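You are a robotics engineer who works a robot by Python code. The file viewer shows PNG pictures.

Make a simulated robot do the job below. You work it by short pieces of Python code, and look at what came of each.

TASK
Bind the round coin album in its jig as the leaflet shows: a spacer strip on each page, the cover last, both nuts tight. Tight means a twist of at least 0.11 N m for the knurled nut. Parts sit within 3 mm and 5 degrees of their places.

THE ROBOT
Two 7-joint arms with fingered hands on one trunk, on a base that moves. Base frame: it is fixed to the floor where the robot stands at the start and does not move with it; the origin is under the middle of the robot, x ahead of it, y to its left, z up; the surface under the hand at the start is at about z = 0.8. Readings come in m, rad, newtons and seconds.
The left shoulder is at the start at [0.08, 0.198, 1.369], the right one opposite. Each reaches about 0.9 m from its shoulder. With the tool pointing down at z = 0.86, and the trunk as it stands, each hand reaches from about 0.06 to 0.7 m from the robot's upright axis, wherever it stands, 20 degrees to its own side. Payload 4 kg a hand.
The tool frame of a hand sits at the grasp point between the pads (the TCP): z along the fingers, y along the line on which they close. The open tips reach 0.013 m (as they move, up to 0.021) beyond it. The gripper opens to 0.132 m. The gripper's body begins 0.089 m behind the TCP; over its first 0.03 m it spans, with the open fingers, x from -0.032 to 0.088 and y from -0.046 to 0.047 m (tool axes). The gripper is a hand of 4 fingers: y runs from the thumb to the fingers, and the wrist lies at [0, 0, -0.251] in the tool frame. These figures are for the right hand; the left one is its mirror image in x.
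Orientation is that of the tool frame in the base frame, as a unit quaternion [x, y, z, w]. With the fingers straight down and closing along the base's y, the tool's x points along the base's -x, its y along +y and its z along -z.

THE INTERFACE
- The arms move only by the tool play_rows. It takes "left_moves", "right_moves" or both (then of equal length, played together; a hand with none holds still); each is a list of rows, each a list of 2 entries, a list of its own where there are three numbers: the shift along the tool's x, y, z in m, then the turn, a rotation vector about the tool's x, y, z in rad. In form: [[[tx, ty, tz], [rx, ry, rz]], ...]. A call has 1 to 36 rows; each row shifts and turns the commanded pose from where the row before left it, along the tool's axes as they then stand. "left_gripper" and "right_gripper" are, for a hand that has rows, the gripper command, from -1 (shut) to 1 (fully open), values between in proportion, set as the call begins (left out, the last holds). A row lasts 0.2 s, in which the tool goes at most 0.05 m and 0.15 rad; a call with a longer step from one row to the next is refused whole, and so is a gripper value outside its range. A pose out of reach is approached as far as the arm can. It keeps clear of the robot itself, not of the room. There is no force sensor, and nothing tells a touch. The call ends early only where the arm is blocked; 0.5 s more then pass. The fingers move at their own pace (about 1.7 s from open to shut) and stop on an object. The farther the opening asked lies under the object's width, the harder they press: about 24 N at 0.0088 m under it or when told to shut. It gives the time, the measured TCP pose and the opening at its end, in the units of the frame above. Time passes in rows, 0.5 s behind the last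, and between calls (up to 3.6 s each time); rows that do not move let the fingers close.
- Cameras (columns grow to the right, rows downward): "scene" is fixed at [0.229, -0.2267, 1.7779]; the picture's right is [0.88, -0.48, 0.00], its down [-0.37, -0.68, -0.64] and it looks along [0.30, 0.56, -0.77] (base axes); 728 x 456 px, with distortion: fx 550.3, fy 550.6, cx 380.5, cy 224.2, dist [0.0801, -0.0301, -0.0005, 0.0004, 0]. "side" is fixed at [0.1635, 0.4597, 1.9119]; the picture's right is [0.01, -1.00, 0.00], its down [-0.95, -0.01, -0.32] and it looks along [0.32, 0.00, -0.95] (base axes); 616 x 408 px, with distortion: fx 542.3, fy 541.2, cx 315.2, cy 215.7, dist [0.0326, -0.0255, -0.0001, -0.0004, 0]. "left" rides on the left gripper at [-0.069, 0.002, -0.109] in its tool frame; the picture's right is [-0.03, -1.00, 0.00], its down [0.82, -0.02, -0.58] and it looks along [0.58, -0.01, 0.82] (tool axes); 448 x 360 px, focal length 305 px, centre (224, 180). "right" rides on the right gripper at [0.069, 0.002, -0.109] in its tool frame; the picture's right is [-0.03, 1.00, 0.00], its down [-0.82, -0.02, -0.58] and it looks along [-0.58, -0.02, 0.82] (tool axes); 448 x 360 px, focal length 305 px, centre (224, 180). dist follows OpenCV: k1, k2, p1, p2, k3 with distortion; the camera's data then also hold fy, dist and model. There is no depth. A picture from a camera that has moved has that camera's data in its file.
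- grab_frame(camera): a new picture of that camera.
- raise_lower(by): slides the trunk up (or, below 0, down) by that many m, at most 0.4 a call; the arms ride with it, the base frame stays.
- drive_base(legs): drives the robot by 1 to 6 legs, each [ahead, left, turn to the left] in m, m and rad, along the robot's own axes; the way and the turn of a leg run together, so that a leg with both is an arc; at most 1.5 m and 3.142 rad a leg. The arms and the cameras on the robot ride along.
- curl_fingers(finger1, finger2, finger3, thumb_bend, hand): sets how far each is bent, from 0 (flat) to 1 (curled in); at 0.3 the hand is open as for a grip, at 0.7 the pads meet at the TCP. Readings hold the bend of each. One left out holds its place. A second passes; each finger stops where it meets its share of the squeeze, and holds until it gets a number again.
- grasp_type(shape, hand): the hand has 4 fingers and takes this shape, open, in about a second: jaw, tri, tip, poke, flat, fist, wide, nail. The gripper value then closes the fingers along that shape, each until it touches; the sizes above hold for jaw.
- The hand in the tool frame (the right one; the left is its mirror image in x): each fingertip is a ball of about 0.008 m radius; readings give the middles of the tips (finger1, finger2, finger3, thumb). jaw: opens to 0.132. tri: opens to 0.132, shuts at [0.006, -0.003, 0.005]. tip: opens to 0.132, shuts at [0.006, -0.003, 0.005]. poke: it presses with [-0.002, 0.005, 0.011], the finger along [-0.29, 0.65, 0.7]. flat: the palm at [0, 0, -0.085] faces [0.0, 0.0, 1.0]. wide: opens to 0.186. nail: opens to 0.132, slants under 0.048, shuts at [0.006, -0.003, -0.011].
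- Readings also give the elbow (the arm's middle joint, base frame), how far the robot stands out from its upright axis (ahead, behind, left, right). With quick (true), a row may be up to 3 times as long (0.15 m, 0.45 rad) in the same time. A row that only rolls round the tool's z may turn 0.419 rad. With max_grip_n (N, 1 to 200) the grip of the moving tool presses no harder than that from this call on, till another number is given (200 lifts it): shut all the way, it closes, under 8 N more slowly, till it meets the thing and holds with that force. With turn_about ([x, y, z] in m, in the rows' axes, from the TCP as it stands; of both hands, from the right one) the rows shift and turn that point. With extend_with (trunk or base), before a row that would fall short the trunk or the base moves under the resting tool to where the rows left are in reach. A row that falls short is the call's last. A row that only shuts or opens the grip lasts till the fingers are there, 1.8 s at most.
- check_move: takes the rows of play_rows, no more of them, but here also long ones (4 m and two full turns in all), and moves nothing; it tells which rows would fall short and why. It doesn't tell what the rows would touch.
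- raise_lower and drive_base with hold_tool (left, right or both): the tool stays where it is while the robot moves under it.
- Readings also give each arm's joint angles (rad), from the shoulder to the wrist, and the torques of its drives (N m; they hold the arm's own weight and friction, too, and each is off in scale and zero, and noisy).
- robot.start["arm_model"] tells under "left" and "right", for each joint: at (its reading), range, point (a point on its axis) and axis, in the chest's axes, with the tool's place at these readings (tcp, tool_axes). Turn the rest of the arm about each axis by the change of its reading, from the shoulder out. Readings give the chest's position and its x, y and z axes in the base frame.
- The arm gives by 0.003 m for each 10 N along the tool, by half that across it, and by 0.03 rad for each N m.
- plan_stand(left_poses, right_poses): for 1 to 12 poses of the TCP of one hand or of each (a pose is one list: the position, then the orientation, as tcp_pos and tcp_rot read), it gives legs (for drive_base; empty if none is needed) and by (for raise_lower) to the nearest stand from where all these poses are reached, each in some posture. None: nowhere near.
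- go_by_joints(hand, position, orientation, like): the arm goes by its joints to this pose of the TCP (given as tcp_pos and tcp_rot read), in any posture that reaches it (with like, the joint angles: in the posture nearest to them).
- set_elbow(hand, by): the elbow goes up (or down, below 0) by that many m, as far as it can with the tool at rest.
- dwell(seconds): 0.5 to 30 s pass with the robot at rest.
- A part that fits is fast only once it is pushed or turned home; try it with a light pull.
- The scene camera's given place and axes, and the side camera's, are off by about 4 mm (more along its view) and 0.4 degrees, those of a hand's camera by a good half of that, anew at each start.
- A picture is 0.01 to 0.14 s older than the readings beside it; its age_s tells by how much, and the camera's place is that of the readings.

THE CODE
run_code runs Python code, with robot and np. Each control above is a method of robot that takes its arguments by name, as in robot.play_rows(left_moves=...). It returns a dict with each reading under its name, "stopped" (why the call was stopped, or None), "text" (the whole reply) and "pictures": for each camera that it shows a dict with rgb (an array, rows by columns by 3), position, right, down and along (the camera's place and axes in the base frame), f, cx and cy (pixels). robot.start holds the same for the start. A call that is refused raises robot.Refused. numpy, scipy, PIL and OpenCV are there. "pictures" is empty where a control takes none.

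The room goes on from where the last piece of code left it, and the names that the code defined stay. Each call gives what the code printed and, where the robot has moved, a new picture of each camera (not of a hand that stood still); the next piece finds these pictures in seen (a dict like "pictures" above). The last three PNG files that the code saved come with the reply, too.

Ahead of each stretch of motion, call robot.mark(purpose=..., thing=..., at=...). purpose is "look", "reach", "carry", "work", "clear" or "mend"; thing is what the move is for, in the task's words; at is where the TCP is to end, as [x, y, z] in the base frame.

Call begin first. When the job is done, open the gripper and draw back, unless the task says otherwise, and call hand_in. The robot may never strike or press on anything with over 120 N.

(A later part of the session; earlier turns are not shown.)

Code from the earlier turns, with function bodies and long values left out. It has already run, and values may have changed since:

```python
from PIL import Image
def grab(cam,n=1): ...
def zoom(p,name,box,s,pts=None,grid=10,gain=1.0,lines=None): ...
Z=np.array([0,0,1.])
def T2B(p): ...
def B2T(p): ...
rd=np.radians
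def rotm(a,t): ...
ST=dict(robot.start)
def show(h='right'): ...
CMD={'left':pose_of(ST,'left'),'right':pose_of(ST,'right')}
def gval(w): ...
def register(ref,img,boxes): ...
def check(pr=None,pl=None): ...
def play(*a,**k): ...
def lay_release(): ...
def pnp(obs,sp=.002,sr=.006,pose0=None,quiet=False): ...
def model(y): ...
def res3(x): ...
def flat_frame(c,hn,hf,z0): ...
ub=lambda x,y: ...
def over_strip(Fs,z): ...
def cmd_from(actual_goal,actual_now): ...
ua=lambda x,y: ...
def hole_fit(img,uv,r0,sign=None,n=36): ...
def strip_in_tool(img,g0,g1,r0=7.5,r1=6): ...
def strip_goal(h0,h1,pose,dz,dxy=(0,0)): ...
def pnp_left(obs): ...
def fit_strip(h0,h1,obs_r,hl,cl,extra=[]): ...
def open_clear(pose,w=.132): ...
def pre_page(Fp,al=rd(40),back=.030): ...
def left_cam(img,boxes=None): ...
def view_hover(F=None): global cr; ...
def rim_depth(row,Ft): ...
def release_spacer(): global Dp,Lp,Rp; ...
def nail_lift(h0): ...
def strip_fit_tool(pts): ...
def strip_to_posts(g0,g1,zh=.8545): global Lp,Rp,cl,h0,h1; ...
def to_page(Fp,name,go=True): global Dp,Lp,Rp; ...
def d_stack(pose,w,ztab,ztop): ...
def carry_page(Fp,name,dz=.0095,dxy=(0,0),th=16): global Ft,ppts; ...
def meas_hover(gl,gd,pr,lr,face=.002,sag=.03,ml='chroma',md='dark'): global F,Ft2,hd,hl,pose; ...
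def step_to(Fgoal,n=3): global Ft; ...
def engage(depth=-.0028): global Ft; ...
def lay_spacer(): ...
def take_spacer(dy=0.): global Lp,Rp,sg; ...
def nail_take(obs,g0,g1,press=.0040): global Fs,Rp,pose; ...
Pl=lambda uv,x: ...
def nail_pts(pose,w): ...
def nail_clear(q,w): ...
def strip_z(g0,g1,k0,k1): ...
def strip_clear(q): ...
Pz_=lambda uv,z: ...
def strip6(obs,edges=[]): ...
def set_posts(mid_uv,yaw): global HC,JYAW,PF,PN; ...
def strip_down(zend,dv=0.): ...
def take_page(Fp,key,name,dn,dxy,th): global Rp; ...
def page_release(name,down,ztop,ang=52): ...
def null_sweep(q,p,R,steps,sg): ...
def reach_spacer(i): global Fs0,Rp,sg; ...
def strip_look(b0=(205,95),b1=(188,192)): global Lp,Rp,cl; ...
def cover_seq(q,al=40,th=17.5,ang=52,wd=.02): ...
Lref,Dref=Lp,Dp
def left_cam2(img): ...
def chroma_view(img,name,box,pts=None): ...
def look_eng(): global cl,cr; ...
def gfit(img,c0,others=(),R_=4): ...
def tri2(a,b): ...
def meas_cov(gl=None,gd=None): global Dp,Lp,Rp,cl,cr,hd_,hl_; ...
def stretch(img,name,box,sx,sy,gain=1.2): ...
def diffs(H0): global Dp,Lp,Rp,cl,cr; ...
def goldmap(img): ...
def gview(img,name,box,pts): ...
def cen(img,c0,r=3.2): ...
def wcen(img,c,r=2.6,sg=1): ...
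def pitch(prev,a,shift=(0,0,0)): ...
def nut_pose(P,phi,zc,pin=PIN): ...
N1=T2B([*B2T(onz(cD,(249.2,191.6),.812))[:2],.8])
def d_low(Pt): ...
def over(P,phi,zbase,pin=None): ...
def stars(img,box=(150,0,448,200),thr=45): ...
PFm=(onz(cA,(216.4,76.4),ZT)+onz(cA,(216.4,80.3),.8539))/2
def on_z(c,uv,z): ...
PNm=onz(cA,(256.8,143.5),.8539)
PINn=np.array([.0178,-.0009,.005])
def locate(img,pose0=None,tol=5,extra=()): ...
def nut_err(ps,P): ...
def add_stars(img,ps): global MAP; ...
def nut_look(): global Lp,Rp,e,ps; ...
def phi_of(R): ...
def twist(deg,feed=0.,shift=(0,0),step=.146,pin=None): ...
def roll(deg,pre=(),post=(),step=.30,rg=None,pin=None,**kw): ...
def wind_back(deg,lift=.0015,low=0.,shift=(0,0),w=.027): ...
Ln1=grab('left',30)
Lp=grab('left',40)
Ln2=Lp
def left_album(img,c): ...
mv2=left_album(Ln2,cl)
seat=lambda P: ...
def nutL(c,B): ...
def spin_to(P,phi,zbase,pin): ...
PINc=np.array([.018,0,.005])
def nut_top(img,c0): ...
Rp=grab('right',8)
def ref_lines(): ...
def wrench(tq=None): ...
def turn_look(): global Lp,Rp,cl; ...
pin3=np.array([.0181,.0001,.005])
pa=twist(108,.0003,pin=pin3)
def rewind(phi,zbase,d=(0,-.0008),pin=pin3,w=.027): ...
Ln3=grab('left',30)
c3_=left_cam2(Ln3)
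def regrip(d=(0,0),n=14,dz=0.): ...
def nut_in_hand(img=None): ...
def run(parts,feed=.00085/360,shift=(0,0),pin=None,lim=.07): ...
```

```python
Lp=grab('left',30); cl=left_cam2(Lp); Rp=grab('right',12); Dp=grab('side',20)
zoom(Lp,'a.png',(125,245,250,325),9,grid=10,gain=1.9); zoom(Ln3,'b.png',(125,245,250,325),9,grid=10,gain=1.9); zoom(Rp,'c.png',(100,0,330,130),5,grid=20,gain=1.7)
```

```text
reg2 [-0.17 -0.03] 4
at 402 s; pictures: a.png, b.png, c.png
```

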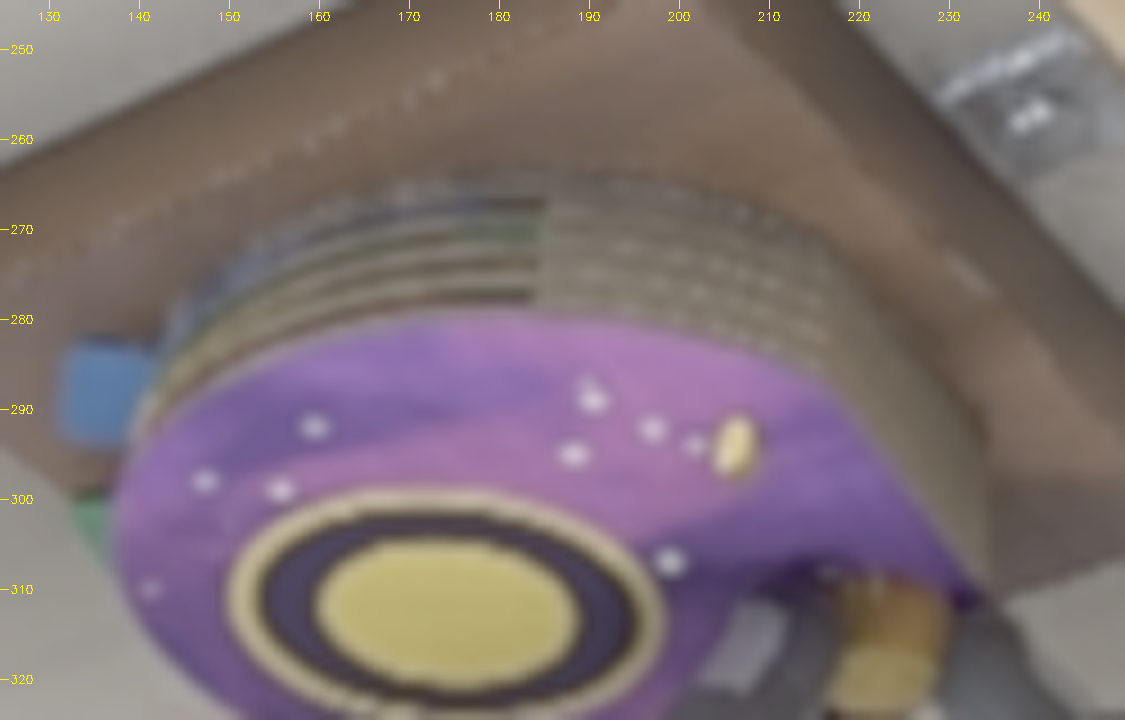

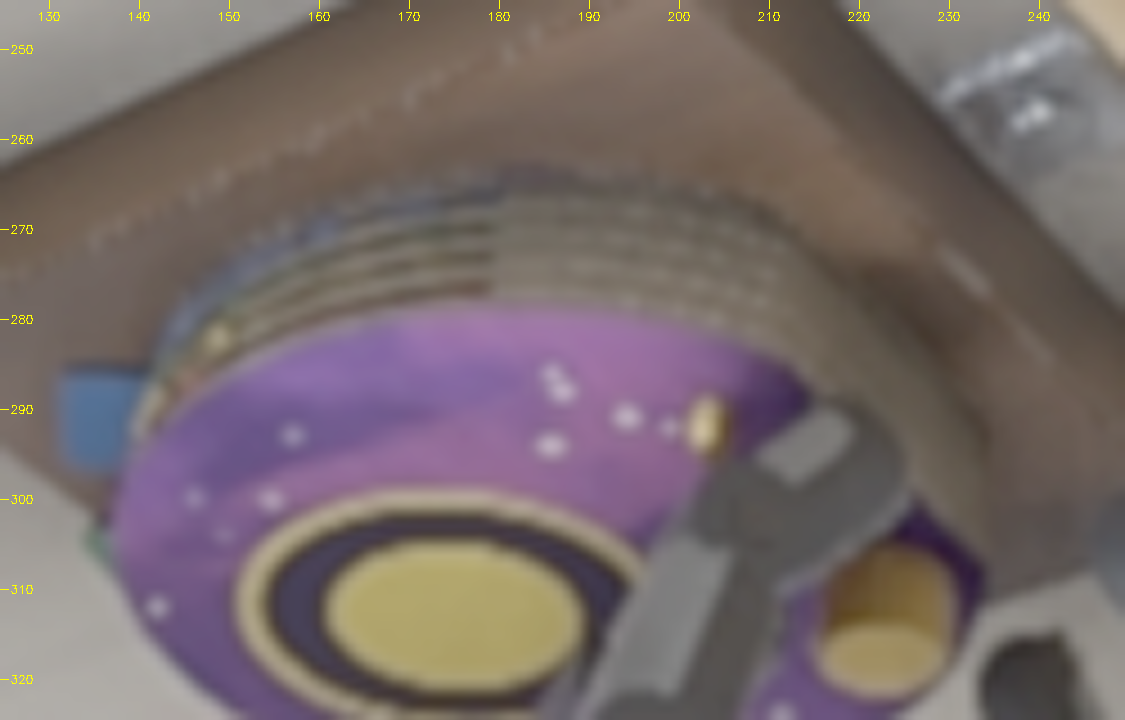

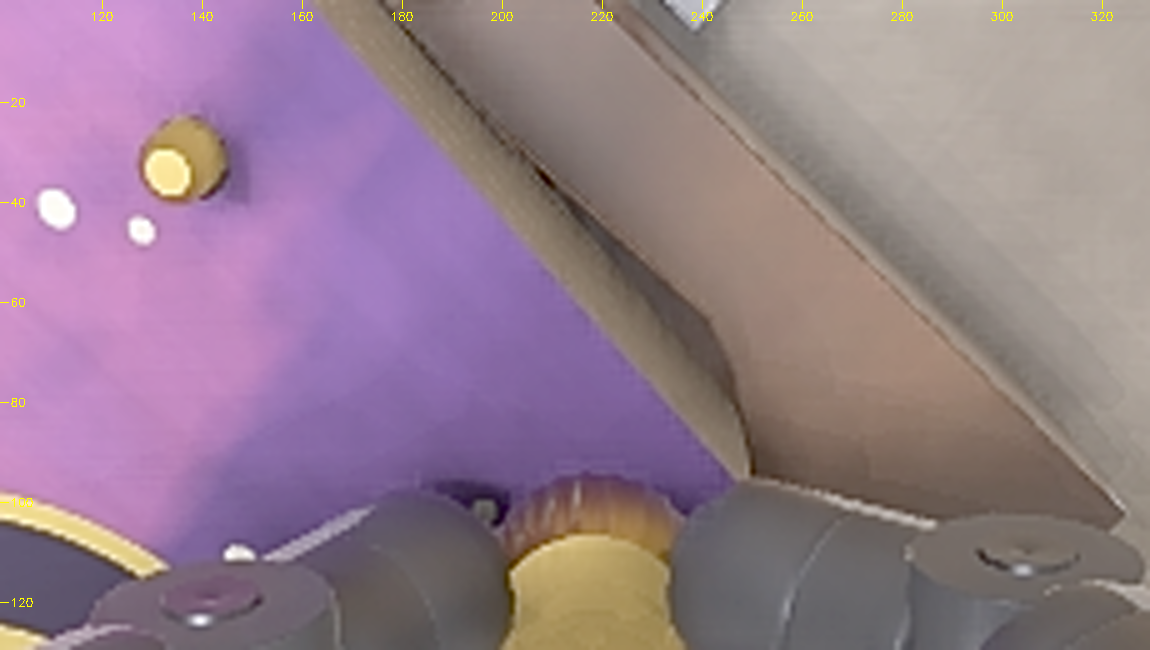

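```python
robot.mark(purpose='mend',thing='album in its jig',at=(CMD['right'][0]+T2B([-.004,.0035,-.0015])).tolist())
pinx=np.array([.0163,.0008,.005]); p,R=CMD['right']; c=p+R@pinx; pa=[]
for k,dz in((.25,.0003),(.55,.0006),(.8,.001),(1,.0015)):
    Rk=rotm(Z,rd(7)*k)@R; pa.append((c+T2B([-.0044*k,.0034*k,-dz])-Rk@pinx,Rk))
play(right=pa); turn_look()
zoom(Lp,'a.png',(125,245,250,325),9,grid=10,gain=1.9); zoom(Rp,'c.png',(100,0,330,150),5,grid=20,gain=1.7)
```

```text
right n 4 err mm [1.7 1.7 4.4] mrad [ 0.  0. -7.] w 0.0095 q [-0.3, 0.148, 1.194, 0.138, 0.553, -1.782, 0.365] t 403.1
reg2 [-0.04 -0.06] 4
phi -42 torques [-0.48, 15.44, 12.17, 8.04, 0.04, -0.3, -0.02] Fx Fy twist [ 0.746 -1.226 -0.068] [[0.0184, 0.0143, 0.0046], [-0.0177, 0.0049, 0.0037], [-0.0179, -0.0056, 0.0043], [0.0183, -0.0138, 0.0037]]
at 403 s; pictures: scene, right, side, l.png, a.png, c.png
```

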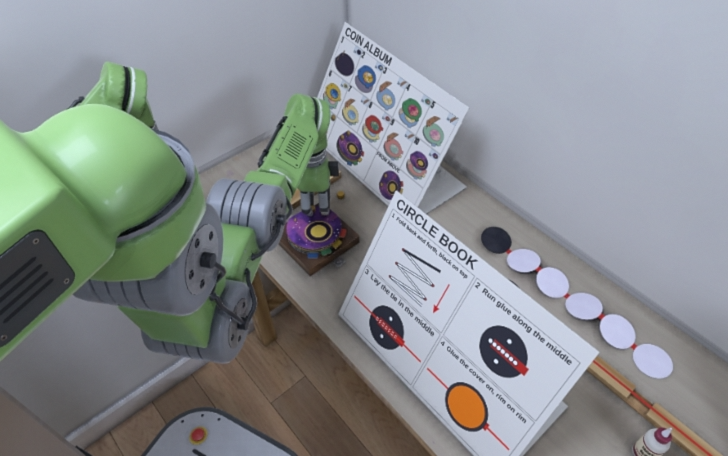

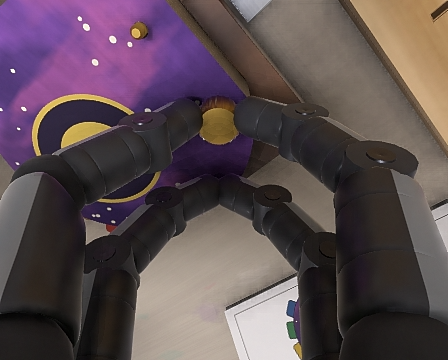

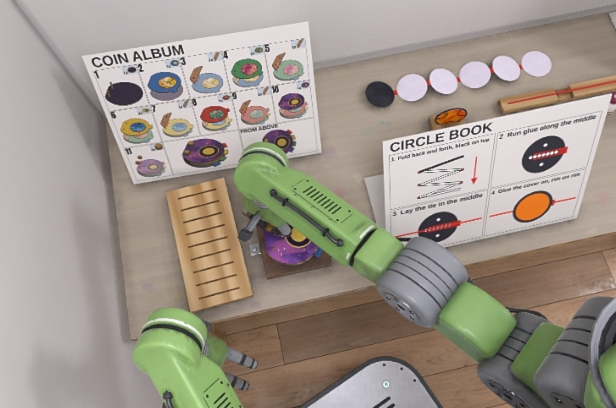

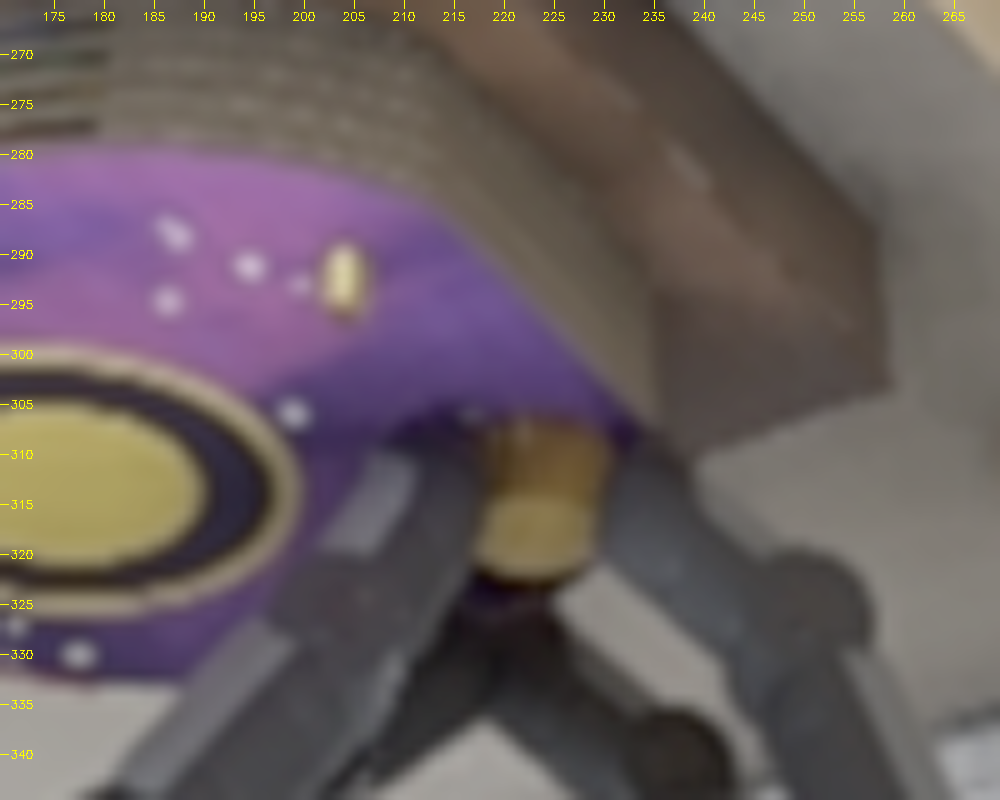

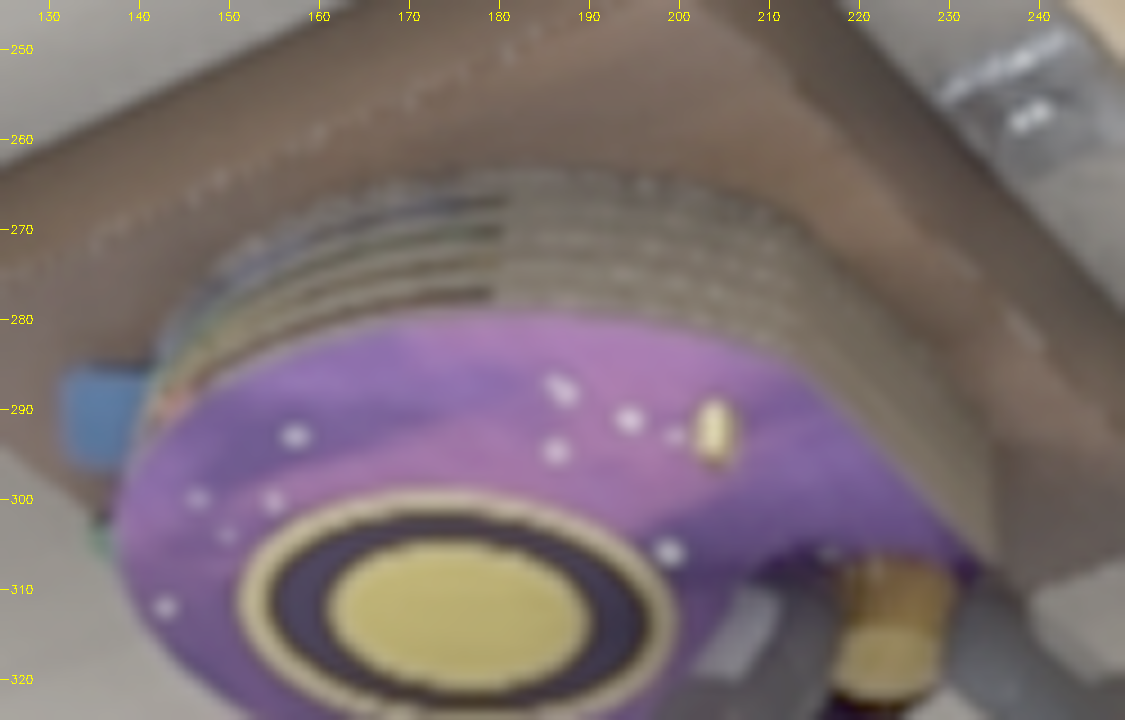

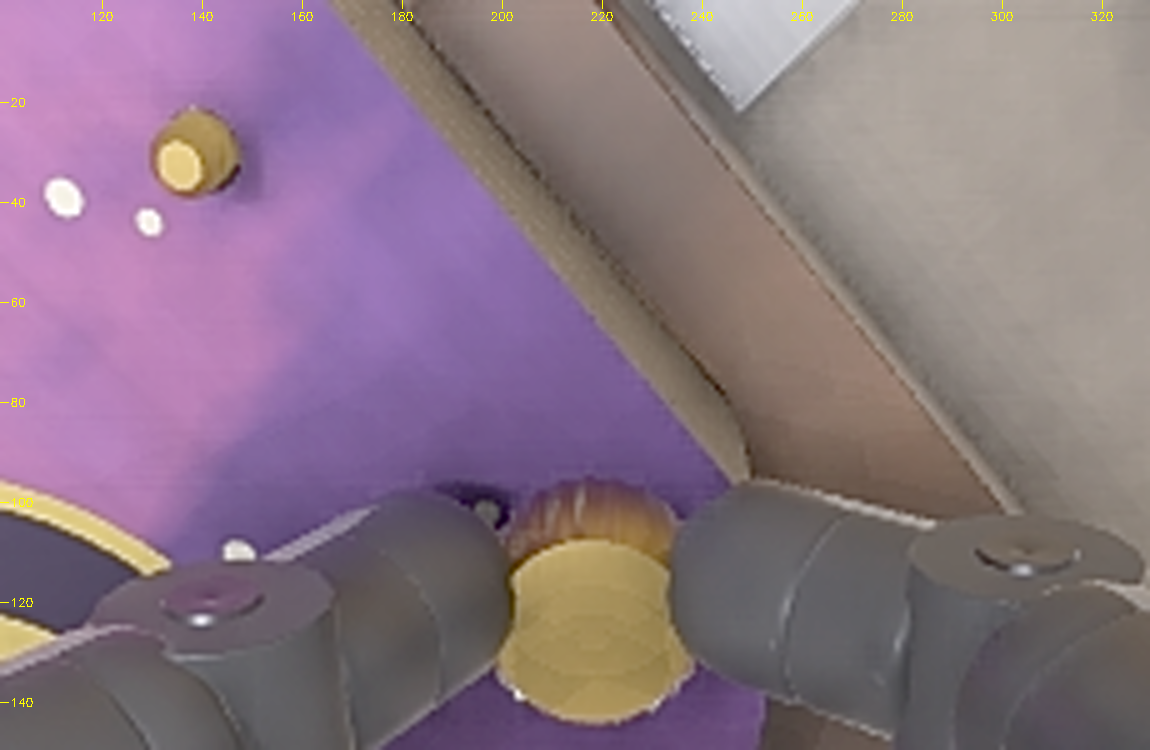

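```python
Lp=grab('left',30); cl=left_cam2(Lp); Dp=grab('side',40); Rp=grab('right',12)
zoom(Dp,'d.png',(250,210,335,285),11,grid=5,gain=1.2)
bx=[(182,282,202,299),(152,287,163,298),(141,295,160,308),(150,296,190,326),(126,282,141,300),(165,260,200,279),(150,228,215,255)]
for nm,ref in(('Ln3',Ln3),('Ln2',Ln2),('Ln1',Ln1)): print(nm,np.round(register(ref,Lp,bx),2).tolist())
A=Lp['avg'].mean(2); B=Ln3['avg'].mean(2); C=Lref['avg'].mean(2); D_=Ln1['avg'].mean(2)
for nm,M_ in(('now',A),('Ln3',B),('Ln1',D_),('ref',C)): print(nm,np.round(M_[259:283,168:176].mean(1)).astype(int))
```

```text
reg2 [-0.04 -0.06] 4
Ln3 [[0.48, 0.58, 0.3], [0.32, 0.19, 0.27], [0.25, 0.1, 0.08], [0.48, -0.03, 0.22], [-0.1, -0.43, 0.33], [1.01, -2.9, 0.8], [0.17, -0.07, 0.07]]
Ln2 [[0.38, 0.52, 0.28], [0.19, 0.3, 0.31], [0.34, 0.13, 0.1], [0.59, -0.04, 0.15], [0.22, -0.13, 0.23], [1.07, -2.94, 0.8], [0.01, -0.07, 0.08]]
Ln1 [[-0.08, 0.72, 0.34], [0.03, 1.03, 0.08], [0.6, 0.99, 0.08], [1.22, 0.49, 0.25], [0.4, 0.61, 0.31], [0.07, 1.13, 0.79], [0.04, -0.02, 0.05]]
now [45 43 41 39 37 36 41 46 44 40 49 50 43 53 59 46 49 62 50 43 66 84 95 97]
Ln3 [44 42 40 39 39 41 41 43 39 41 46 40 39 50 48 43 55 54 41 54 75 86 89 89]
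Ln1 [44 42 40 39 39 40 41 40 38 46 43 33 42 49 40 47 54 40 40 62 79 88 89 87]
ref [49 46 44 44 44 44 43 40 38 47 45 38 49 53 42 50 70 86 90 90 90 90 90 90]
at 403 s; pictures: d.png
```

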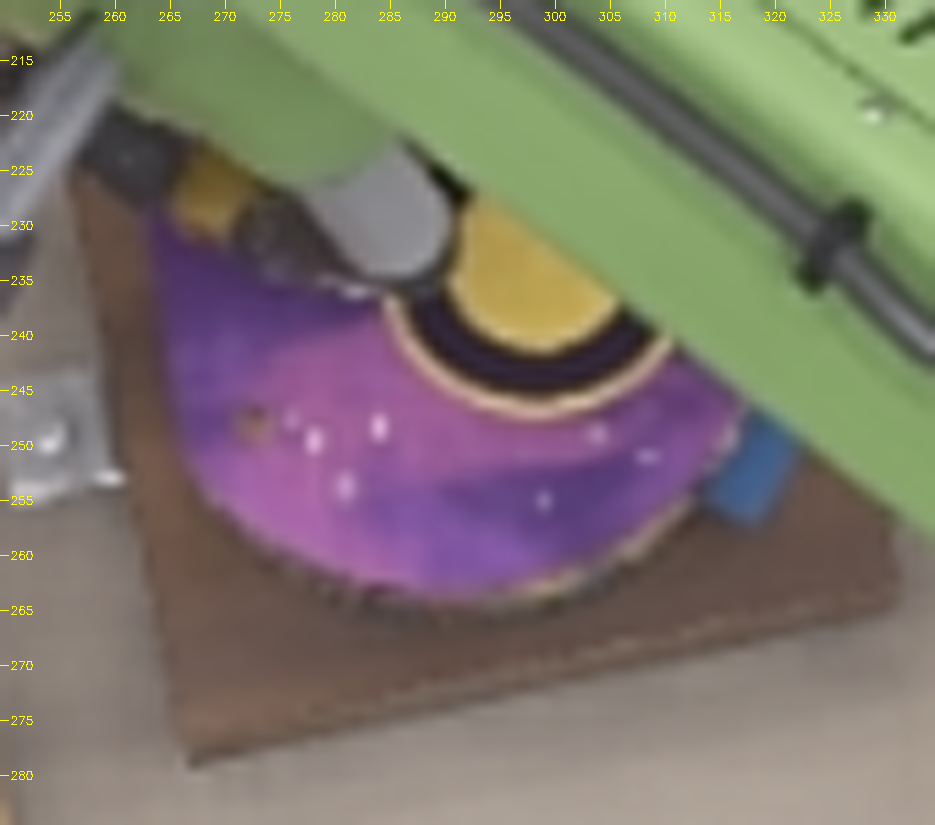

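```python
import inspect
show('right'); print(B2T(CMD['right'][0]), phi_of(CMD['right'][1]), PINc, PINn, pin3, B2T(PFm), B2T(PNm), B2T(N1) if len(N1)==3 else N1)
print(ST['text'] if 'text' in ST else None)
```

```text
right t 403.1 tcp [0.6213 0.4111 0.8641] z [ 0.  0. -1.] x [-0.739  0.674  0.   ] w 0.0095 q [-0.3, 0.148, 1.194, 0.138, 0.553, -1.782, 0.365]
[0.6196 0.4094 0.8597] -42.00000000000001 [0.018 0.    0.005] [ 0.0178 -0.0009  0.005 ] [0.0181 0.0001 0.005 ] [0.6116 0.4193 0.8504] [0.5675 0.4224 0.8539] [0.7138 0.4478 0.8   ]
time: 403.1
left_tcp_pos: [0.2242, 0.6433, 0.9578]
left_tcp_rot: [0.985, -0.175, -0.002, 0.0]
left_grip_width: 0.1321
left_shape: jaw
left_bend: [0.3, 0.3, 0.3, 0.3]
left_fingertips: [[-0.0185, 0.0743, 0.0058], [0.0183, 0.0739, 0.0044], [0.0181, -0.0744, 0.0056], [-0.0176, -0.0743, 0.006]]
left_joint angles: [-0.049, -0.99, 1.681, 1.196, 2.218, 2.414, -0.243]
left_joint torques: [-0.05, 4.61, 11.42, 6.39, -0.04, -0.05, -0.06]
left_elbow: [-0.0342, 0.486, 1.1504]
right_tcp_pos: [0.5034, 0.5492, 0.8641]
right_tcp_rot: [0.245, 0.969, 0.0, 0.0]
right_grip_width: 0.0095
right_shape: jaw
right_bend: [0.67, 0.71, 0.71, 0.66]
right_fingertips: [[0.0184, 0.0143, 0.0046], [-0.0177, 0.0049, 0.0037], [-0.0179, -0.0056, 0.0043], [0.0183, -0.0138, 0.0037]]
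right_joint angles: [-0.3, 0.148, 1.194, 0.138, 0.553, -1.782, 0.365]
right_joint torques: [-0.48, 15.44, 12.17, 8.04, 0.04, -0.3, -0.02]
right_elbow: [0.3162, 0.316, 1.1763]
right joints allow a turn about the tool's z of: [2.618, -3.491]
trunk travel left (down, up): [-0.758, 0.082]
robot x, y, heading: [0.0126, 0.2796, 0.583]
stands out: [0.618, 0.275, 0.275, 0.282]
chest position: [0.0131, 0.283, 1.3489]
chest axes: [[0.8326, 0.5539, -0.002], [-0.5539, 0.8326, -0.0003], [0.0015, 0.0014, 1.0]]
at 403 s; pictures: none, as the robot has not moved
```

```python
Rp=grab('right',8); Lp=grab('left',16); Dp=grab('side',12); Sp=grab('scene',8)
zoom(Rp,'r.png',(0,0,448,360),2,grid=50,gain=1.3)
zoom(Lp,'l.png',(90,220,310,360),5,grid=10,gain=1.6)
zoom(Dp,'s.png',(240,170,380,300),7,grid=10,gain=1.2)
```

```text
at 403 s; pictures: r.png, l.png, s.png
```

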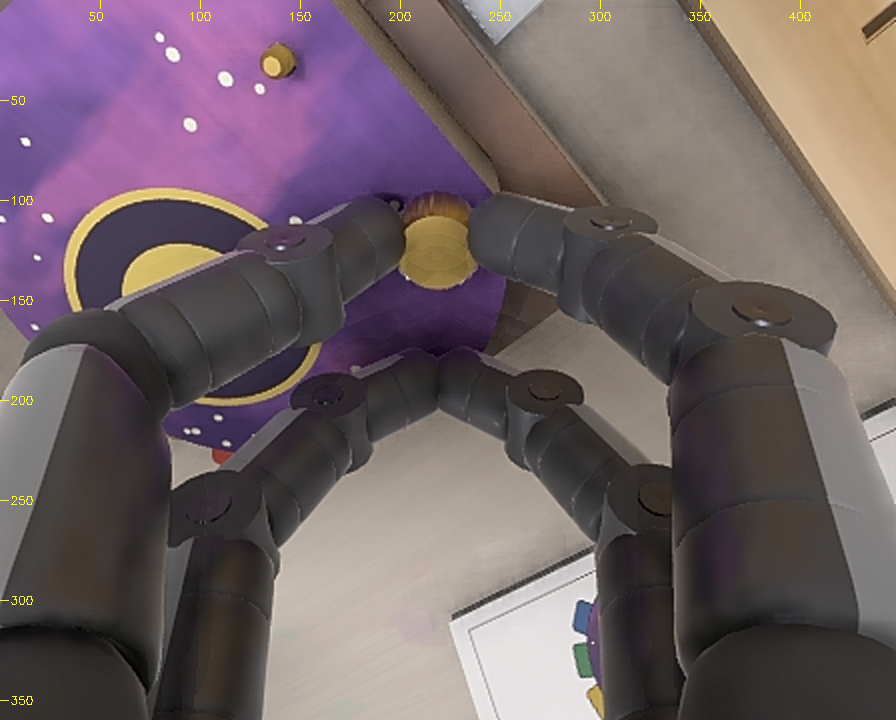

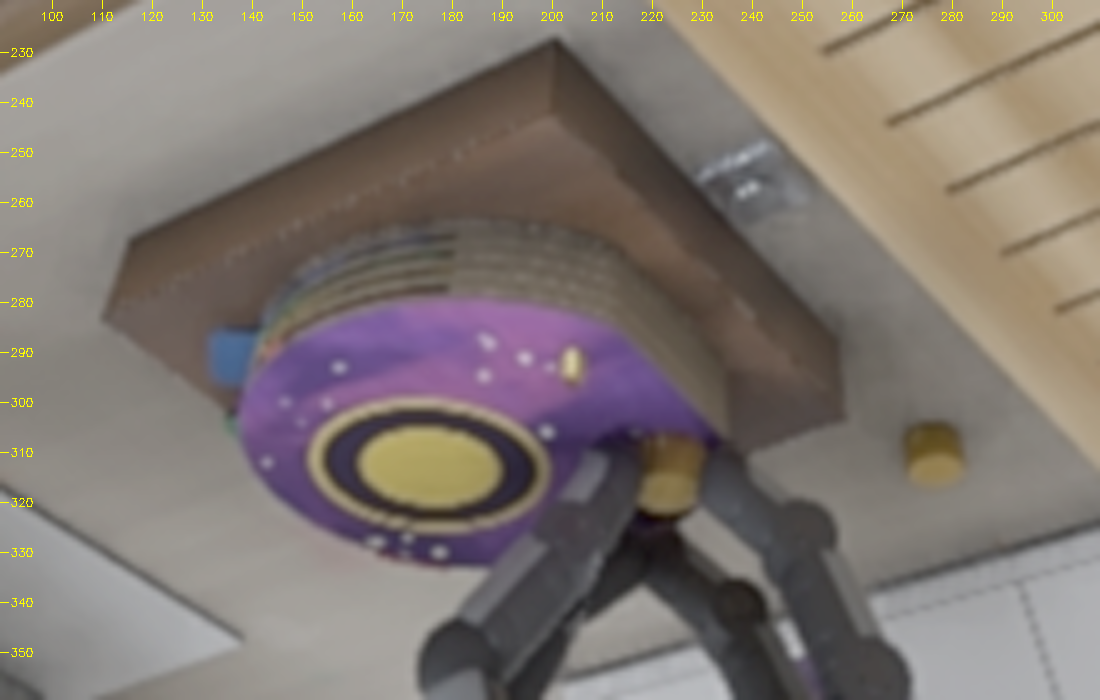

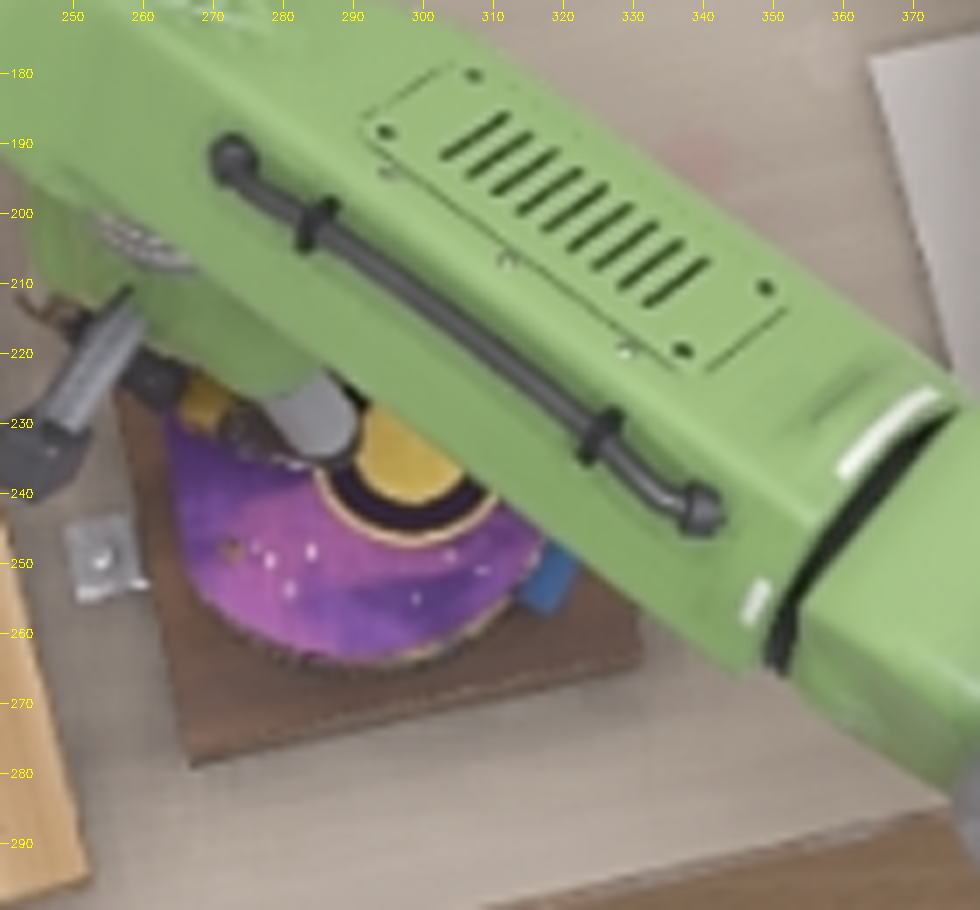

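```python
boxes=[(150,228,215,255),(182,282,202,299),(150,296,190,326),(140,288,165,316),(160,258,215,272),(208,262,238,300)]
for nm in ['Lref','Ln1','Ln2','Ln3']:
    print(nm); print(np.round(register(globals()[nm],Lp,boxes),2))
ims=[]
for nm in ['Ln2','Ln3','Lp']:
    zoom(globals()[nm],'t.png',(140,245,250,320),8,grid=10,gain=2.0); ims.append(np.array(Image.open('t.png')))
Image.fromarray(np.vstack(ims)).save('cmp.png')
```

```text
Lref
[[-0.01  0.07  0.1 ]
 [-3.02  3.14  1.13]
 [ 6.52 -2.72  1.19]
 [-0.81  2.58  1.13]
 [ 1.65 -0.53  0.88]
 [ 1.   -0.53  0.87]]
Ln1
[[ 0.04 -0.02  0.05]
 [-0.08  0.73  0.34]
 [ 1.22  0.49  0.25]
 [ 1.11  0.61  0.18]
 [ 0.88 -0.72  0.82]
 [ 0.48  0.81  0.84]]
Ln2
[[ 0.01 -0.07  0.08]
 [ 0.38  0.53  0.28]
 [ 0.59 -0.04  0.15]
 [ 0.54  0.03  0.14]
 [ 2.64 -0.34  0.86]
 [ 0.56 -0.09  0.51]]
Ln3
[[ 0.17 -0.07  0.07]
 [ 0.48  0.58  0.3 ]
 [ 0.48 -0.03  0.22]
 [ 0.41  0.    0.14]
 [ 1.77 -0.2   0.84]
 [-0.12 -0.03  0.84]]
at 403 s; pictures: t.png, cmp.png
```

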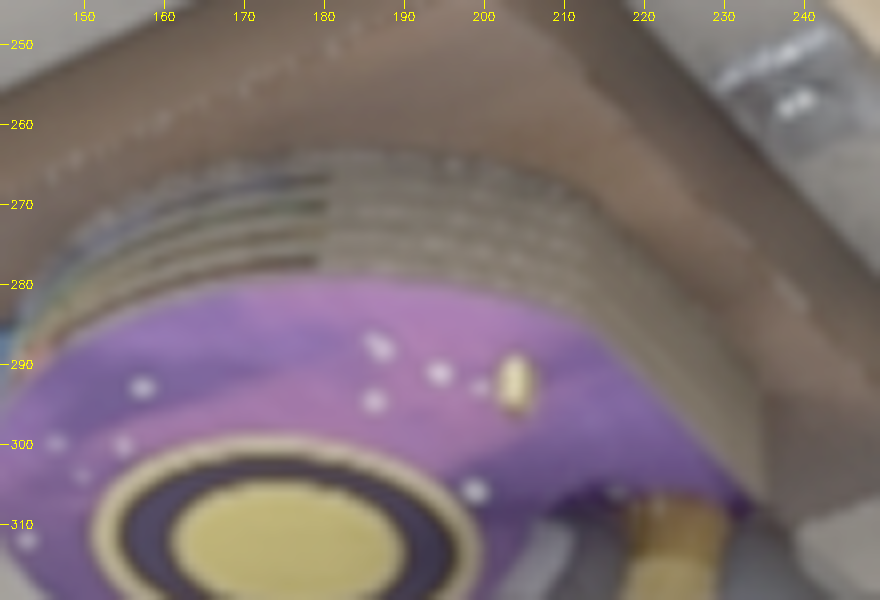

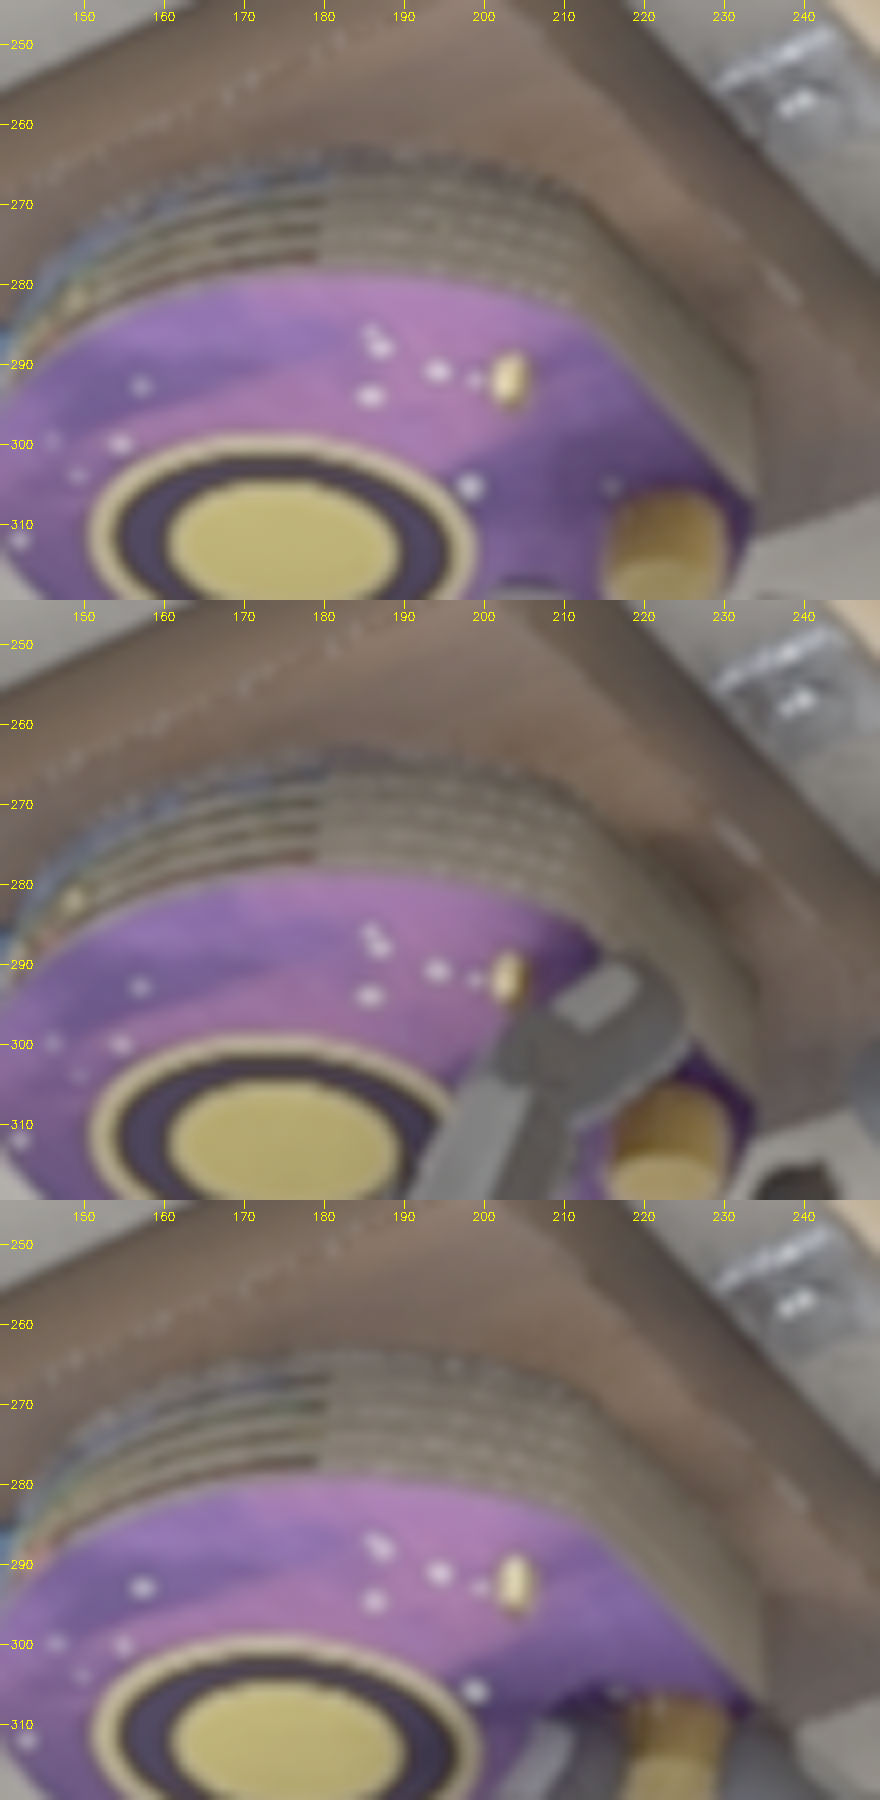

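```python
Lb=Lp
p,R=CMD['right']; d=T2B([-.0007,-.002,0]); pa=[(p+d*k/3,R) for k in (1,2,3)]
robot.mark(purpose='mend',thing='coin album in its jig',at=pa[-1][0].tolist())
play(right=pa); turn_look(); show()
boxes=[(150,228,215,255),(182,282,202,299),(150,296,190,326),(140,288,165,316)]
for nm in ['Ln1','Ln2','Ln3','Lb']:
    print(nm); print(np.round(register(globals()[nm],Lp,boxes),2))
print(nut_in_hand())
zoom(Lp,'l.png',(140,245,250,320),8,grid=10,gain=2.0)
```

```text
right n 3 err mm [1.2 1.1 3.1] mrad [ 2. -1. -4.] w 0.0095 q [-0.298, 0.133, 1.208, 0.143, 0.555, -1.782, 0.361] t 404.0
reg2 [-0.5  0. ] 4
phi -42 torques [0.41, 14.19, 12.79, 8.13, -0.34, -0.89, 0.0] Fx Fy twist [-0.284 -3.722 -0.003] [[0.0186, 0.0146, 0.0049], [-0.0177, 0.0049, 0.0037], [-0.0179, -0.0056, 0.0043], [0.0183, -0.0138, 0.0037]]
right t 404.0 tcp [0.6201 0.4085 0.8628] z [ 0.001  0.002 -1.   ] x [-0.74   0.672  0.   ] w 0.0095 q [-0.298, 0.133, 1.208, 0.143, 0.555, -1.782, 0.361]
Ln1
[[-0.49  0.16  0.1 ]
 [-2.56  0.03  0.41]
 [-0.08  0.65  0.23]
 [-0.13  0.7   0.23]]
Ln2
[[-0.52  0.1   0.1 ]
 [-2.12 -0.15  0.25]
 [-0.7   0.11  0.09]
 [-0.74  0.15  0.17]]
Ln3
[[-0.35  0.11  0.08]
 [-2.04 -0.12  0.27]
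 [-0.82  0.11  0.18]
 [-0.86  0.13  0.17]]
Lb
[[-0.52  0.18  0.09]
 [-2.48 -0.68  0.26]
 [-1.3   0.15  0.16]
 [-1.28  0.13  0.17]]
143.13538084880508
at 404 s; pictures: scene, side, r.png, l.png
```

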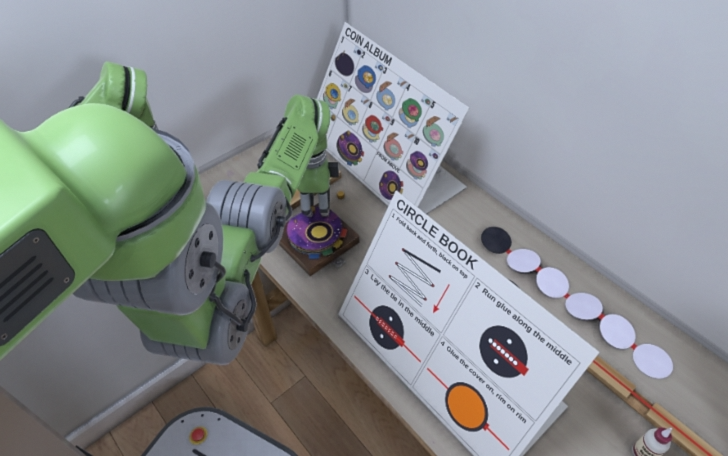

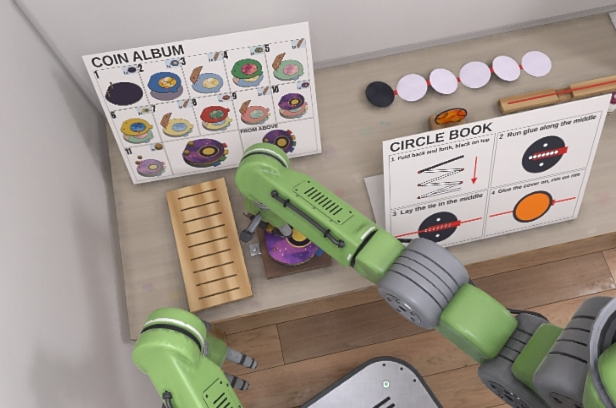

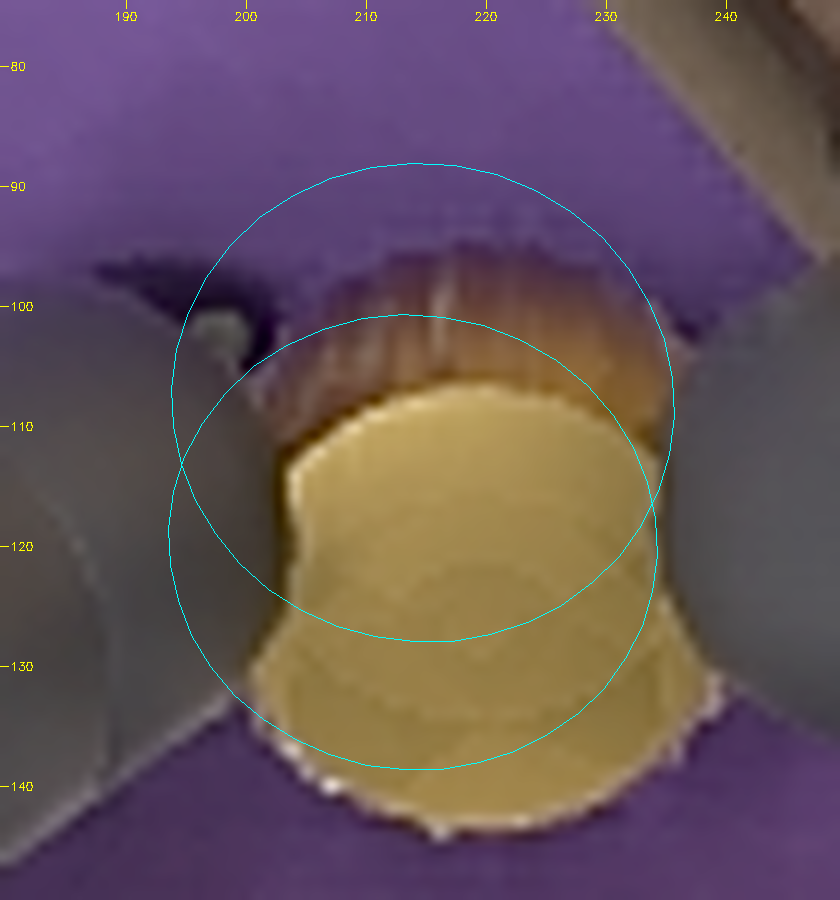

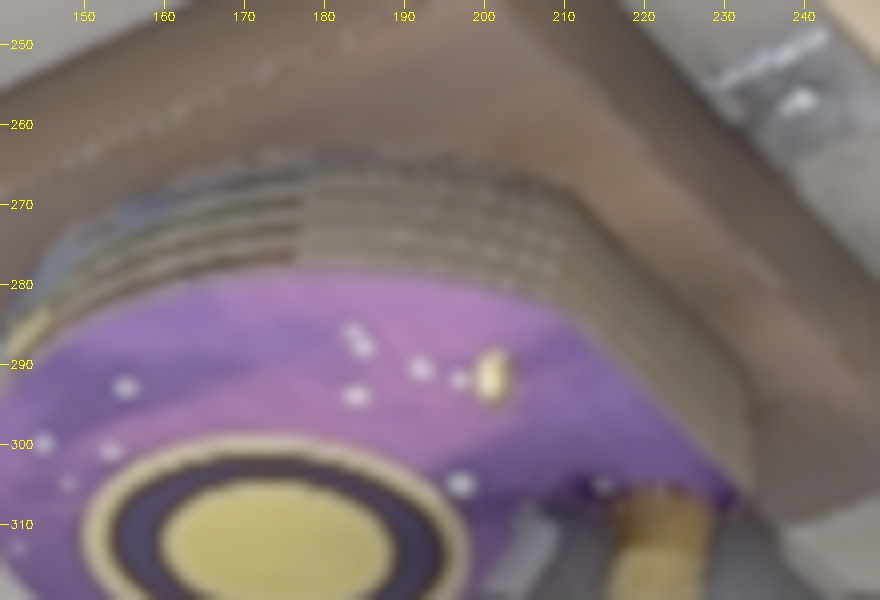

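```python
Ln4=Lp
p,R=CMD['right']; d=T2B([.0024,-.0006,.0012]); pa=[(p,R),(p+d*.5,R),(p+d,R)]
robot.mark(purpose='mend',thing='knurled nut',at=pa[-1][0].tolist())
play(right=pa,rg=gval(.026),max_grip_n=30); turn_look(); show()
print(np.round(register(Ln4,Lp,boxes),2)); print(nut_in_hand())
```

```text
right n 3 err mm [-0.3  0.9  3. ] mrad [ 0.  0. -4.] w 0.026 q [-0.295, 0.14, 1.201, 0.14, 0.555, -1.785, 0.358] t 405.8
reg2 [-0.13 -0.12] 4
phi -42 torques [0.37, 17.27, 15.14, 10.44, -0.09, -0.02, 0.07] Fx Fy twist [-0.085  0.224 -0.004] [[0.0187, 0.0212, 0.0056], [-0.0174, 0.0216, 0.005], [-0.0187, -0.0212, 0.0044], [0.0184, -0.0211, 0.0051]]
right t 405.8 tcp [0.621  0.4078 0.8639] z [ 0.  0. -1.] x [-0.74   0.672  0.   ] w 0.026 q [-0.295, 0.14, 1.201, 0.14, 0.555, -1.785, 0.358]
[[ 0.42 -0.17  0.07]
 [ 0.62 -0.29  0.35]
 [ 0.46 -0.16  0.11]
 [ 0.48 -0.16  0.09]]
135.96232356254555
at 406 s; pictures: scene, right, side, r.png, l.png
```

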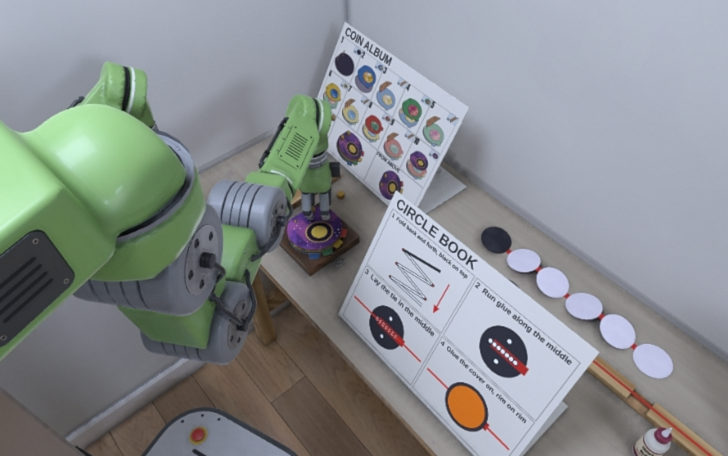

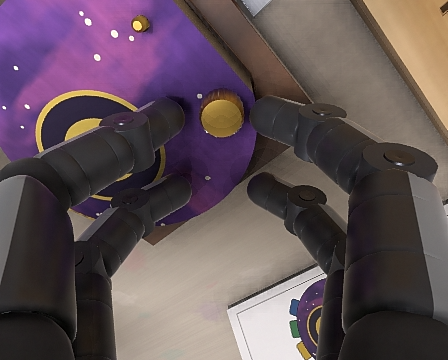

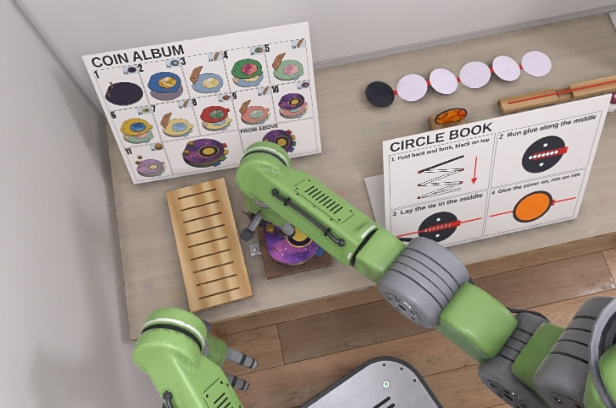

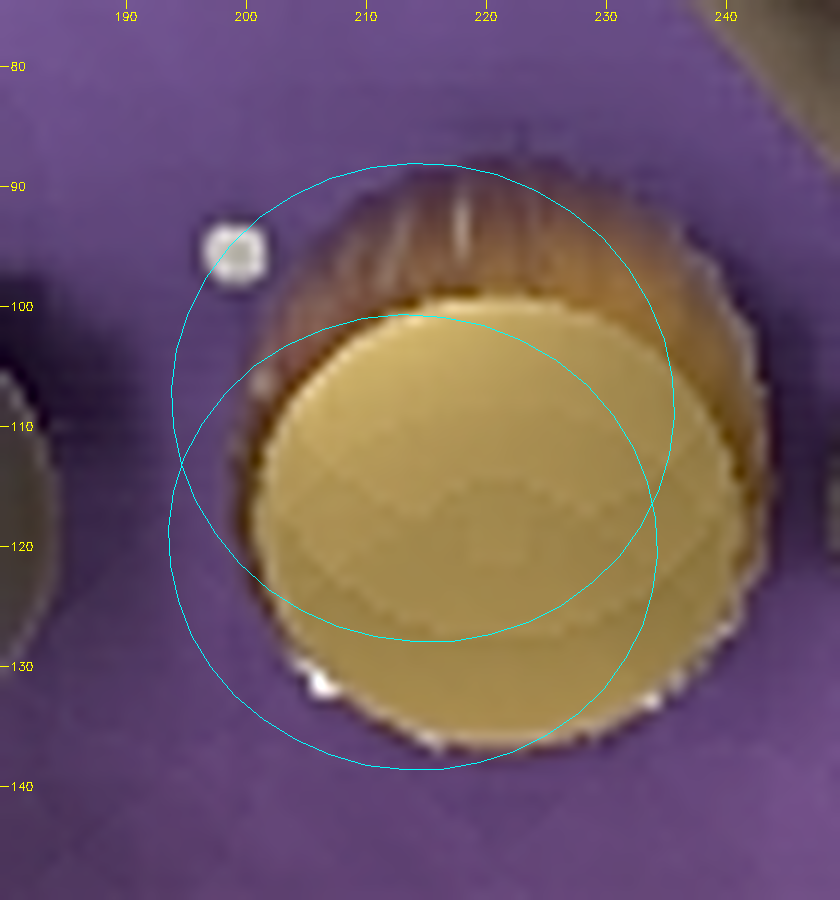

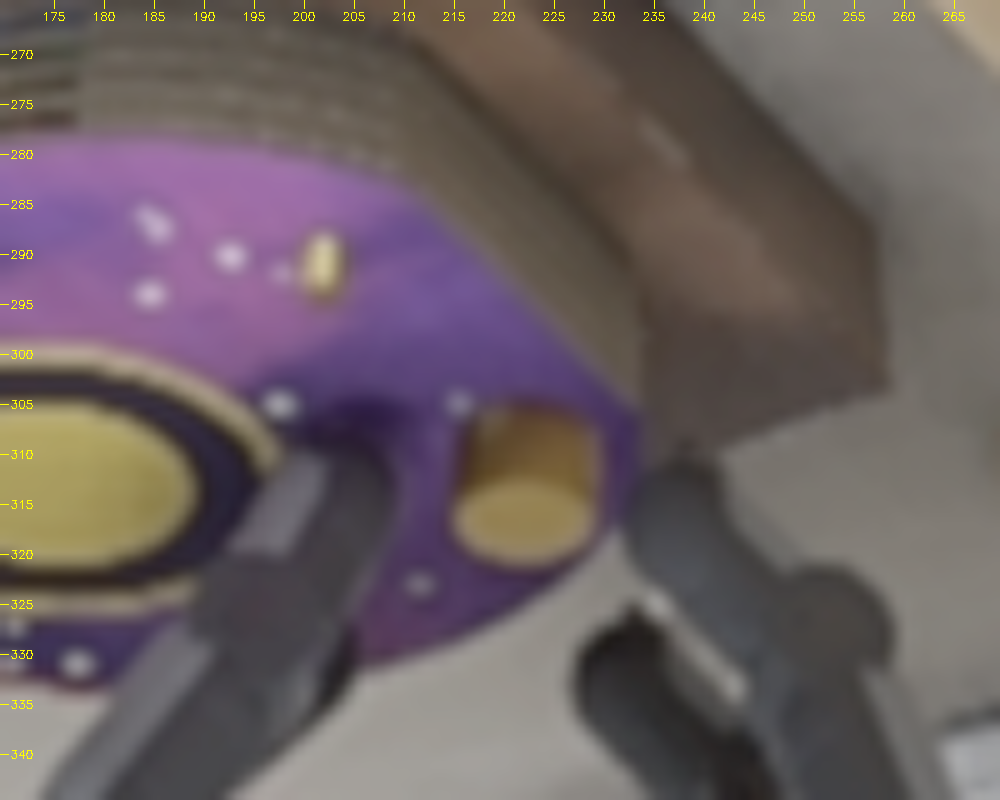

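```python
Ln5=Lp
p,R=CMD['right']; d=T2B([.0014,.0016,-.0012]); pa=[(p+d,R)]
robot.mark(purpose='mend',thing='knurled nut',at=pa[-1][0].tolist())
play(right=pa); turn_look(); show(); print(nut_in_hand())
```

```text
right n 1 err mm [1.2 0.9 2.9] mrad [ 0.  0. -4.] w 0.026 q [-0.295, 0.161, 1.18, 0.136, 0.552, -1.778, 0.356] t 406.4
reg2 [-0.22 -0.07] 4
phi -42 torques [0.55, 18.53, 14.12, 9.25, -0.04, -0.05, 0.05] Fx Fy twist [ 0.16   0.037 -0.021] [[0.0187, 0.0212, 0.0056], [-0.0174, 0.0216, 0.005], [-0.0187, -0.0212, 0.0044], [0.0184, -0.0211, 0.0051]]
right t 406.4 tcp [0.624  0.4093 0.8626] z [ 0.  0. -1.] x [-0.74   0.672  0.   ] w 0.026 q [-0.295, 0.161, 1.18, 0.136, 0.552, -1.778, 0.356]
137.0584090623791
at 406 s; pictures: scene, side, r.png, l.png
```

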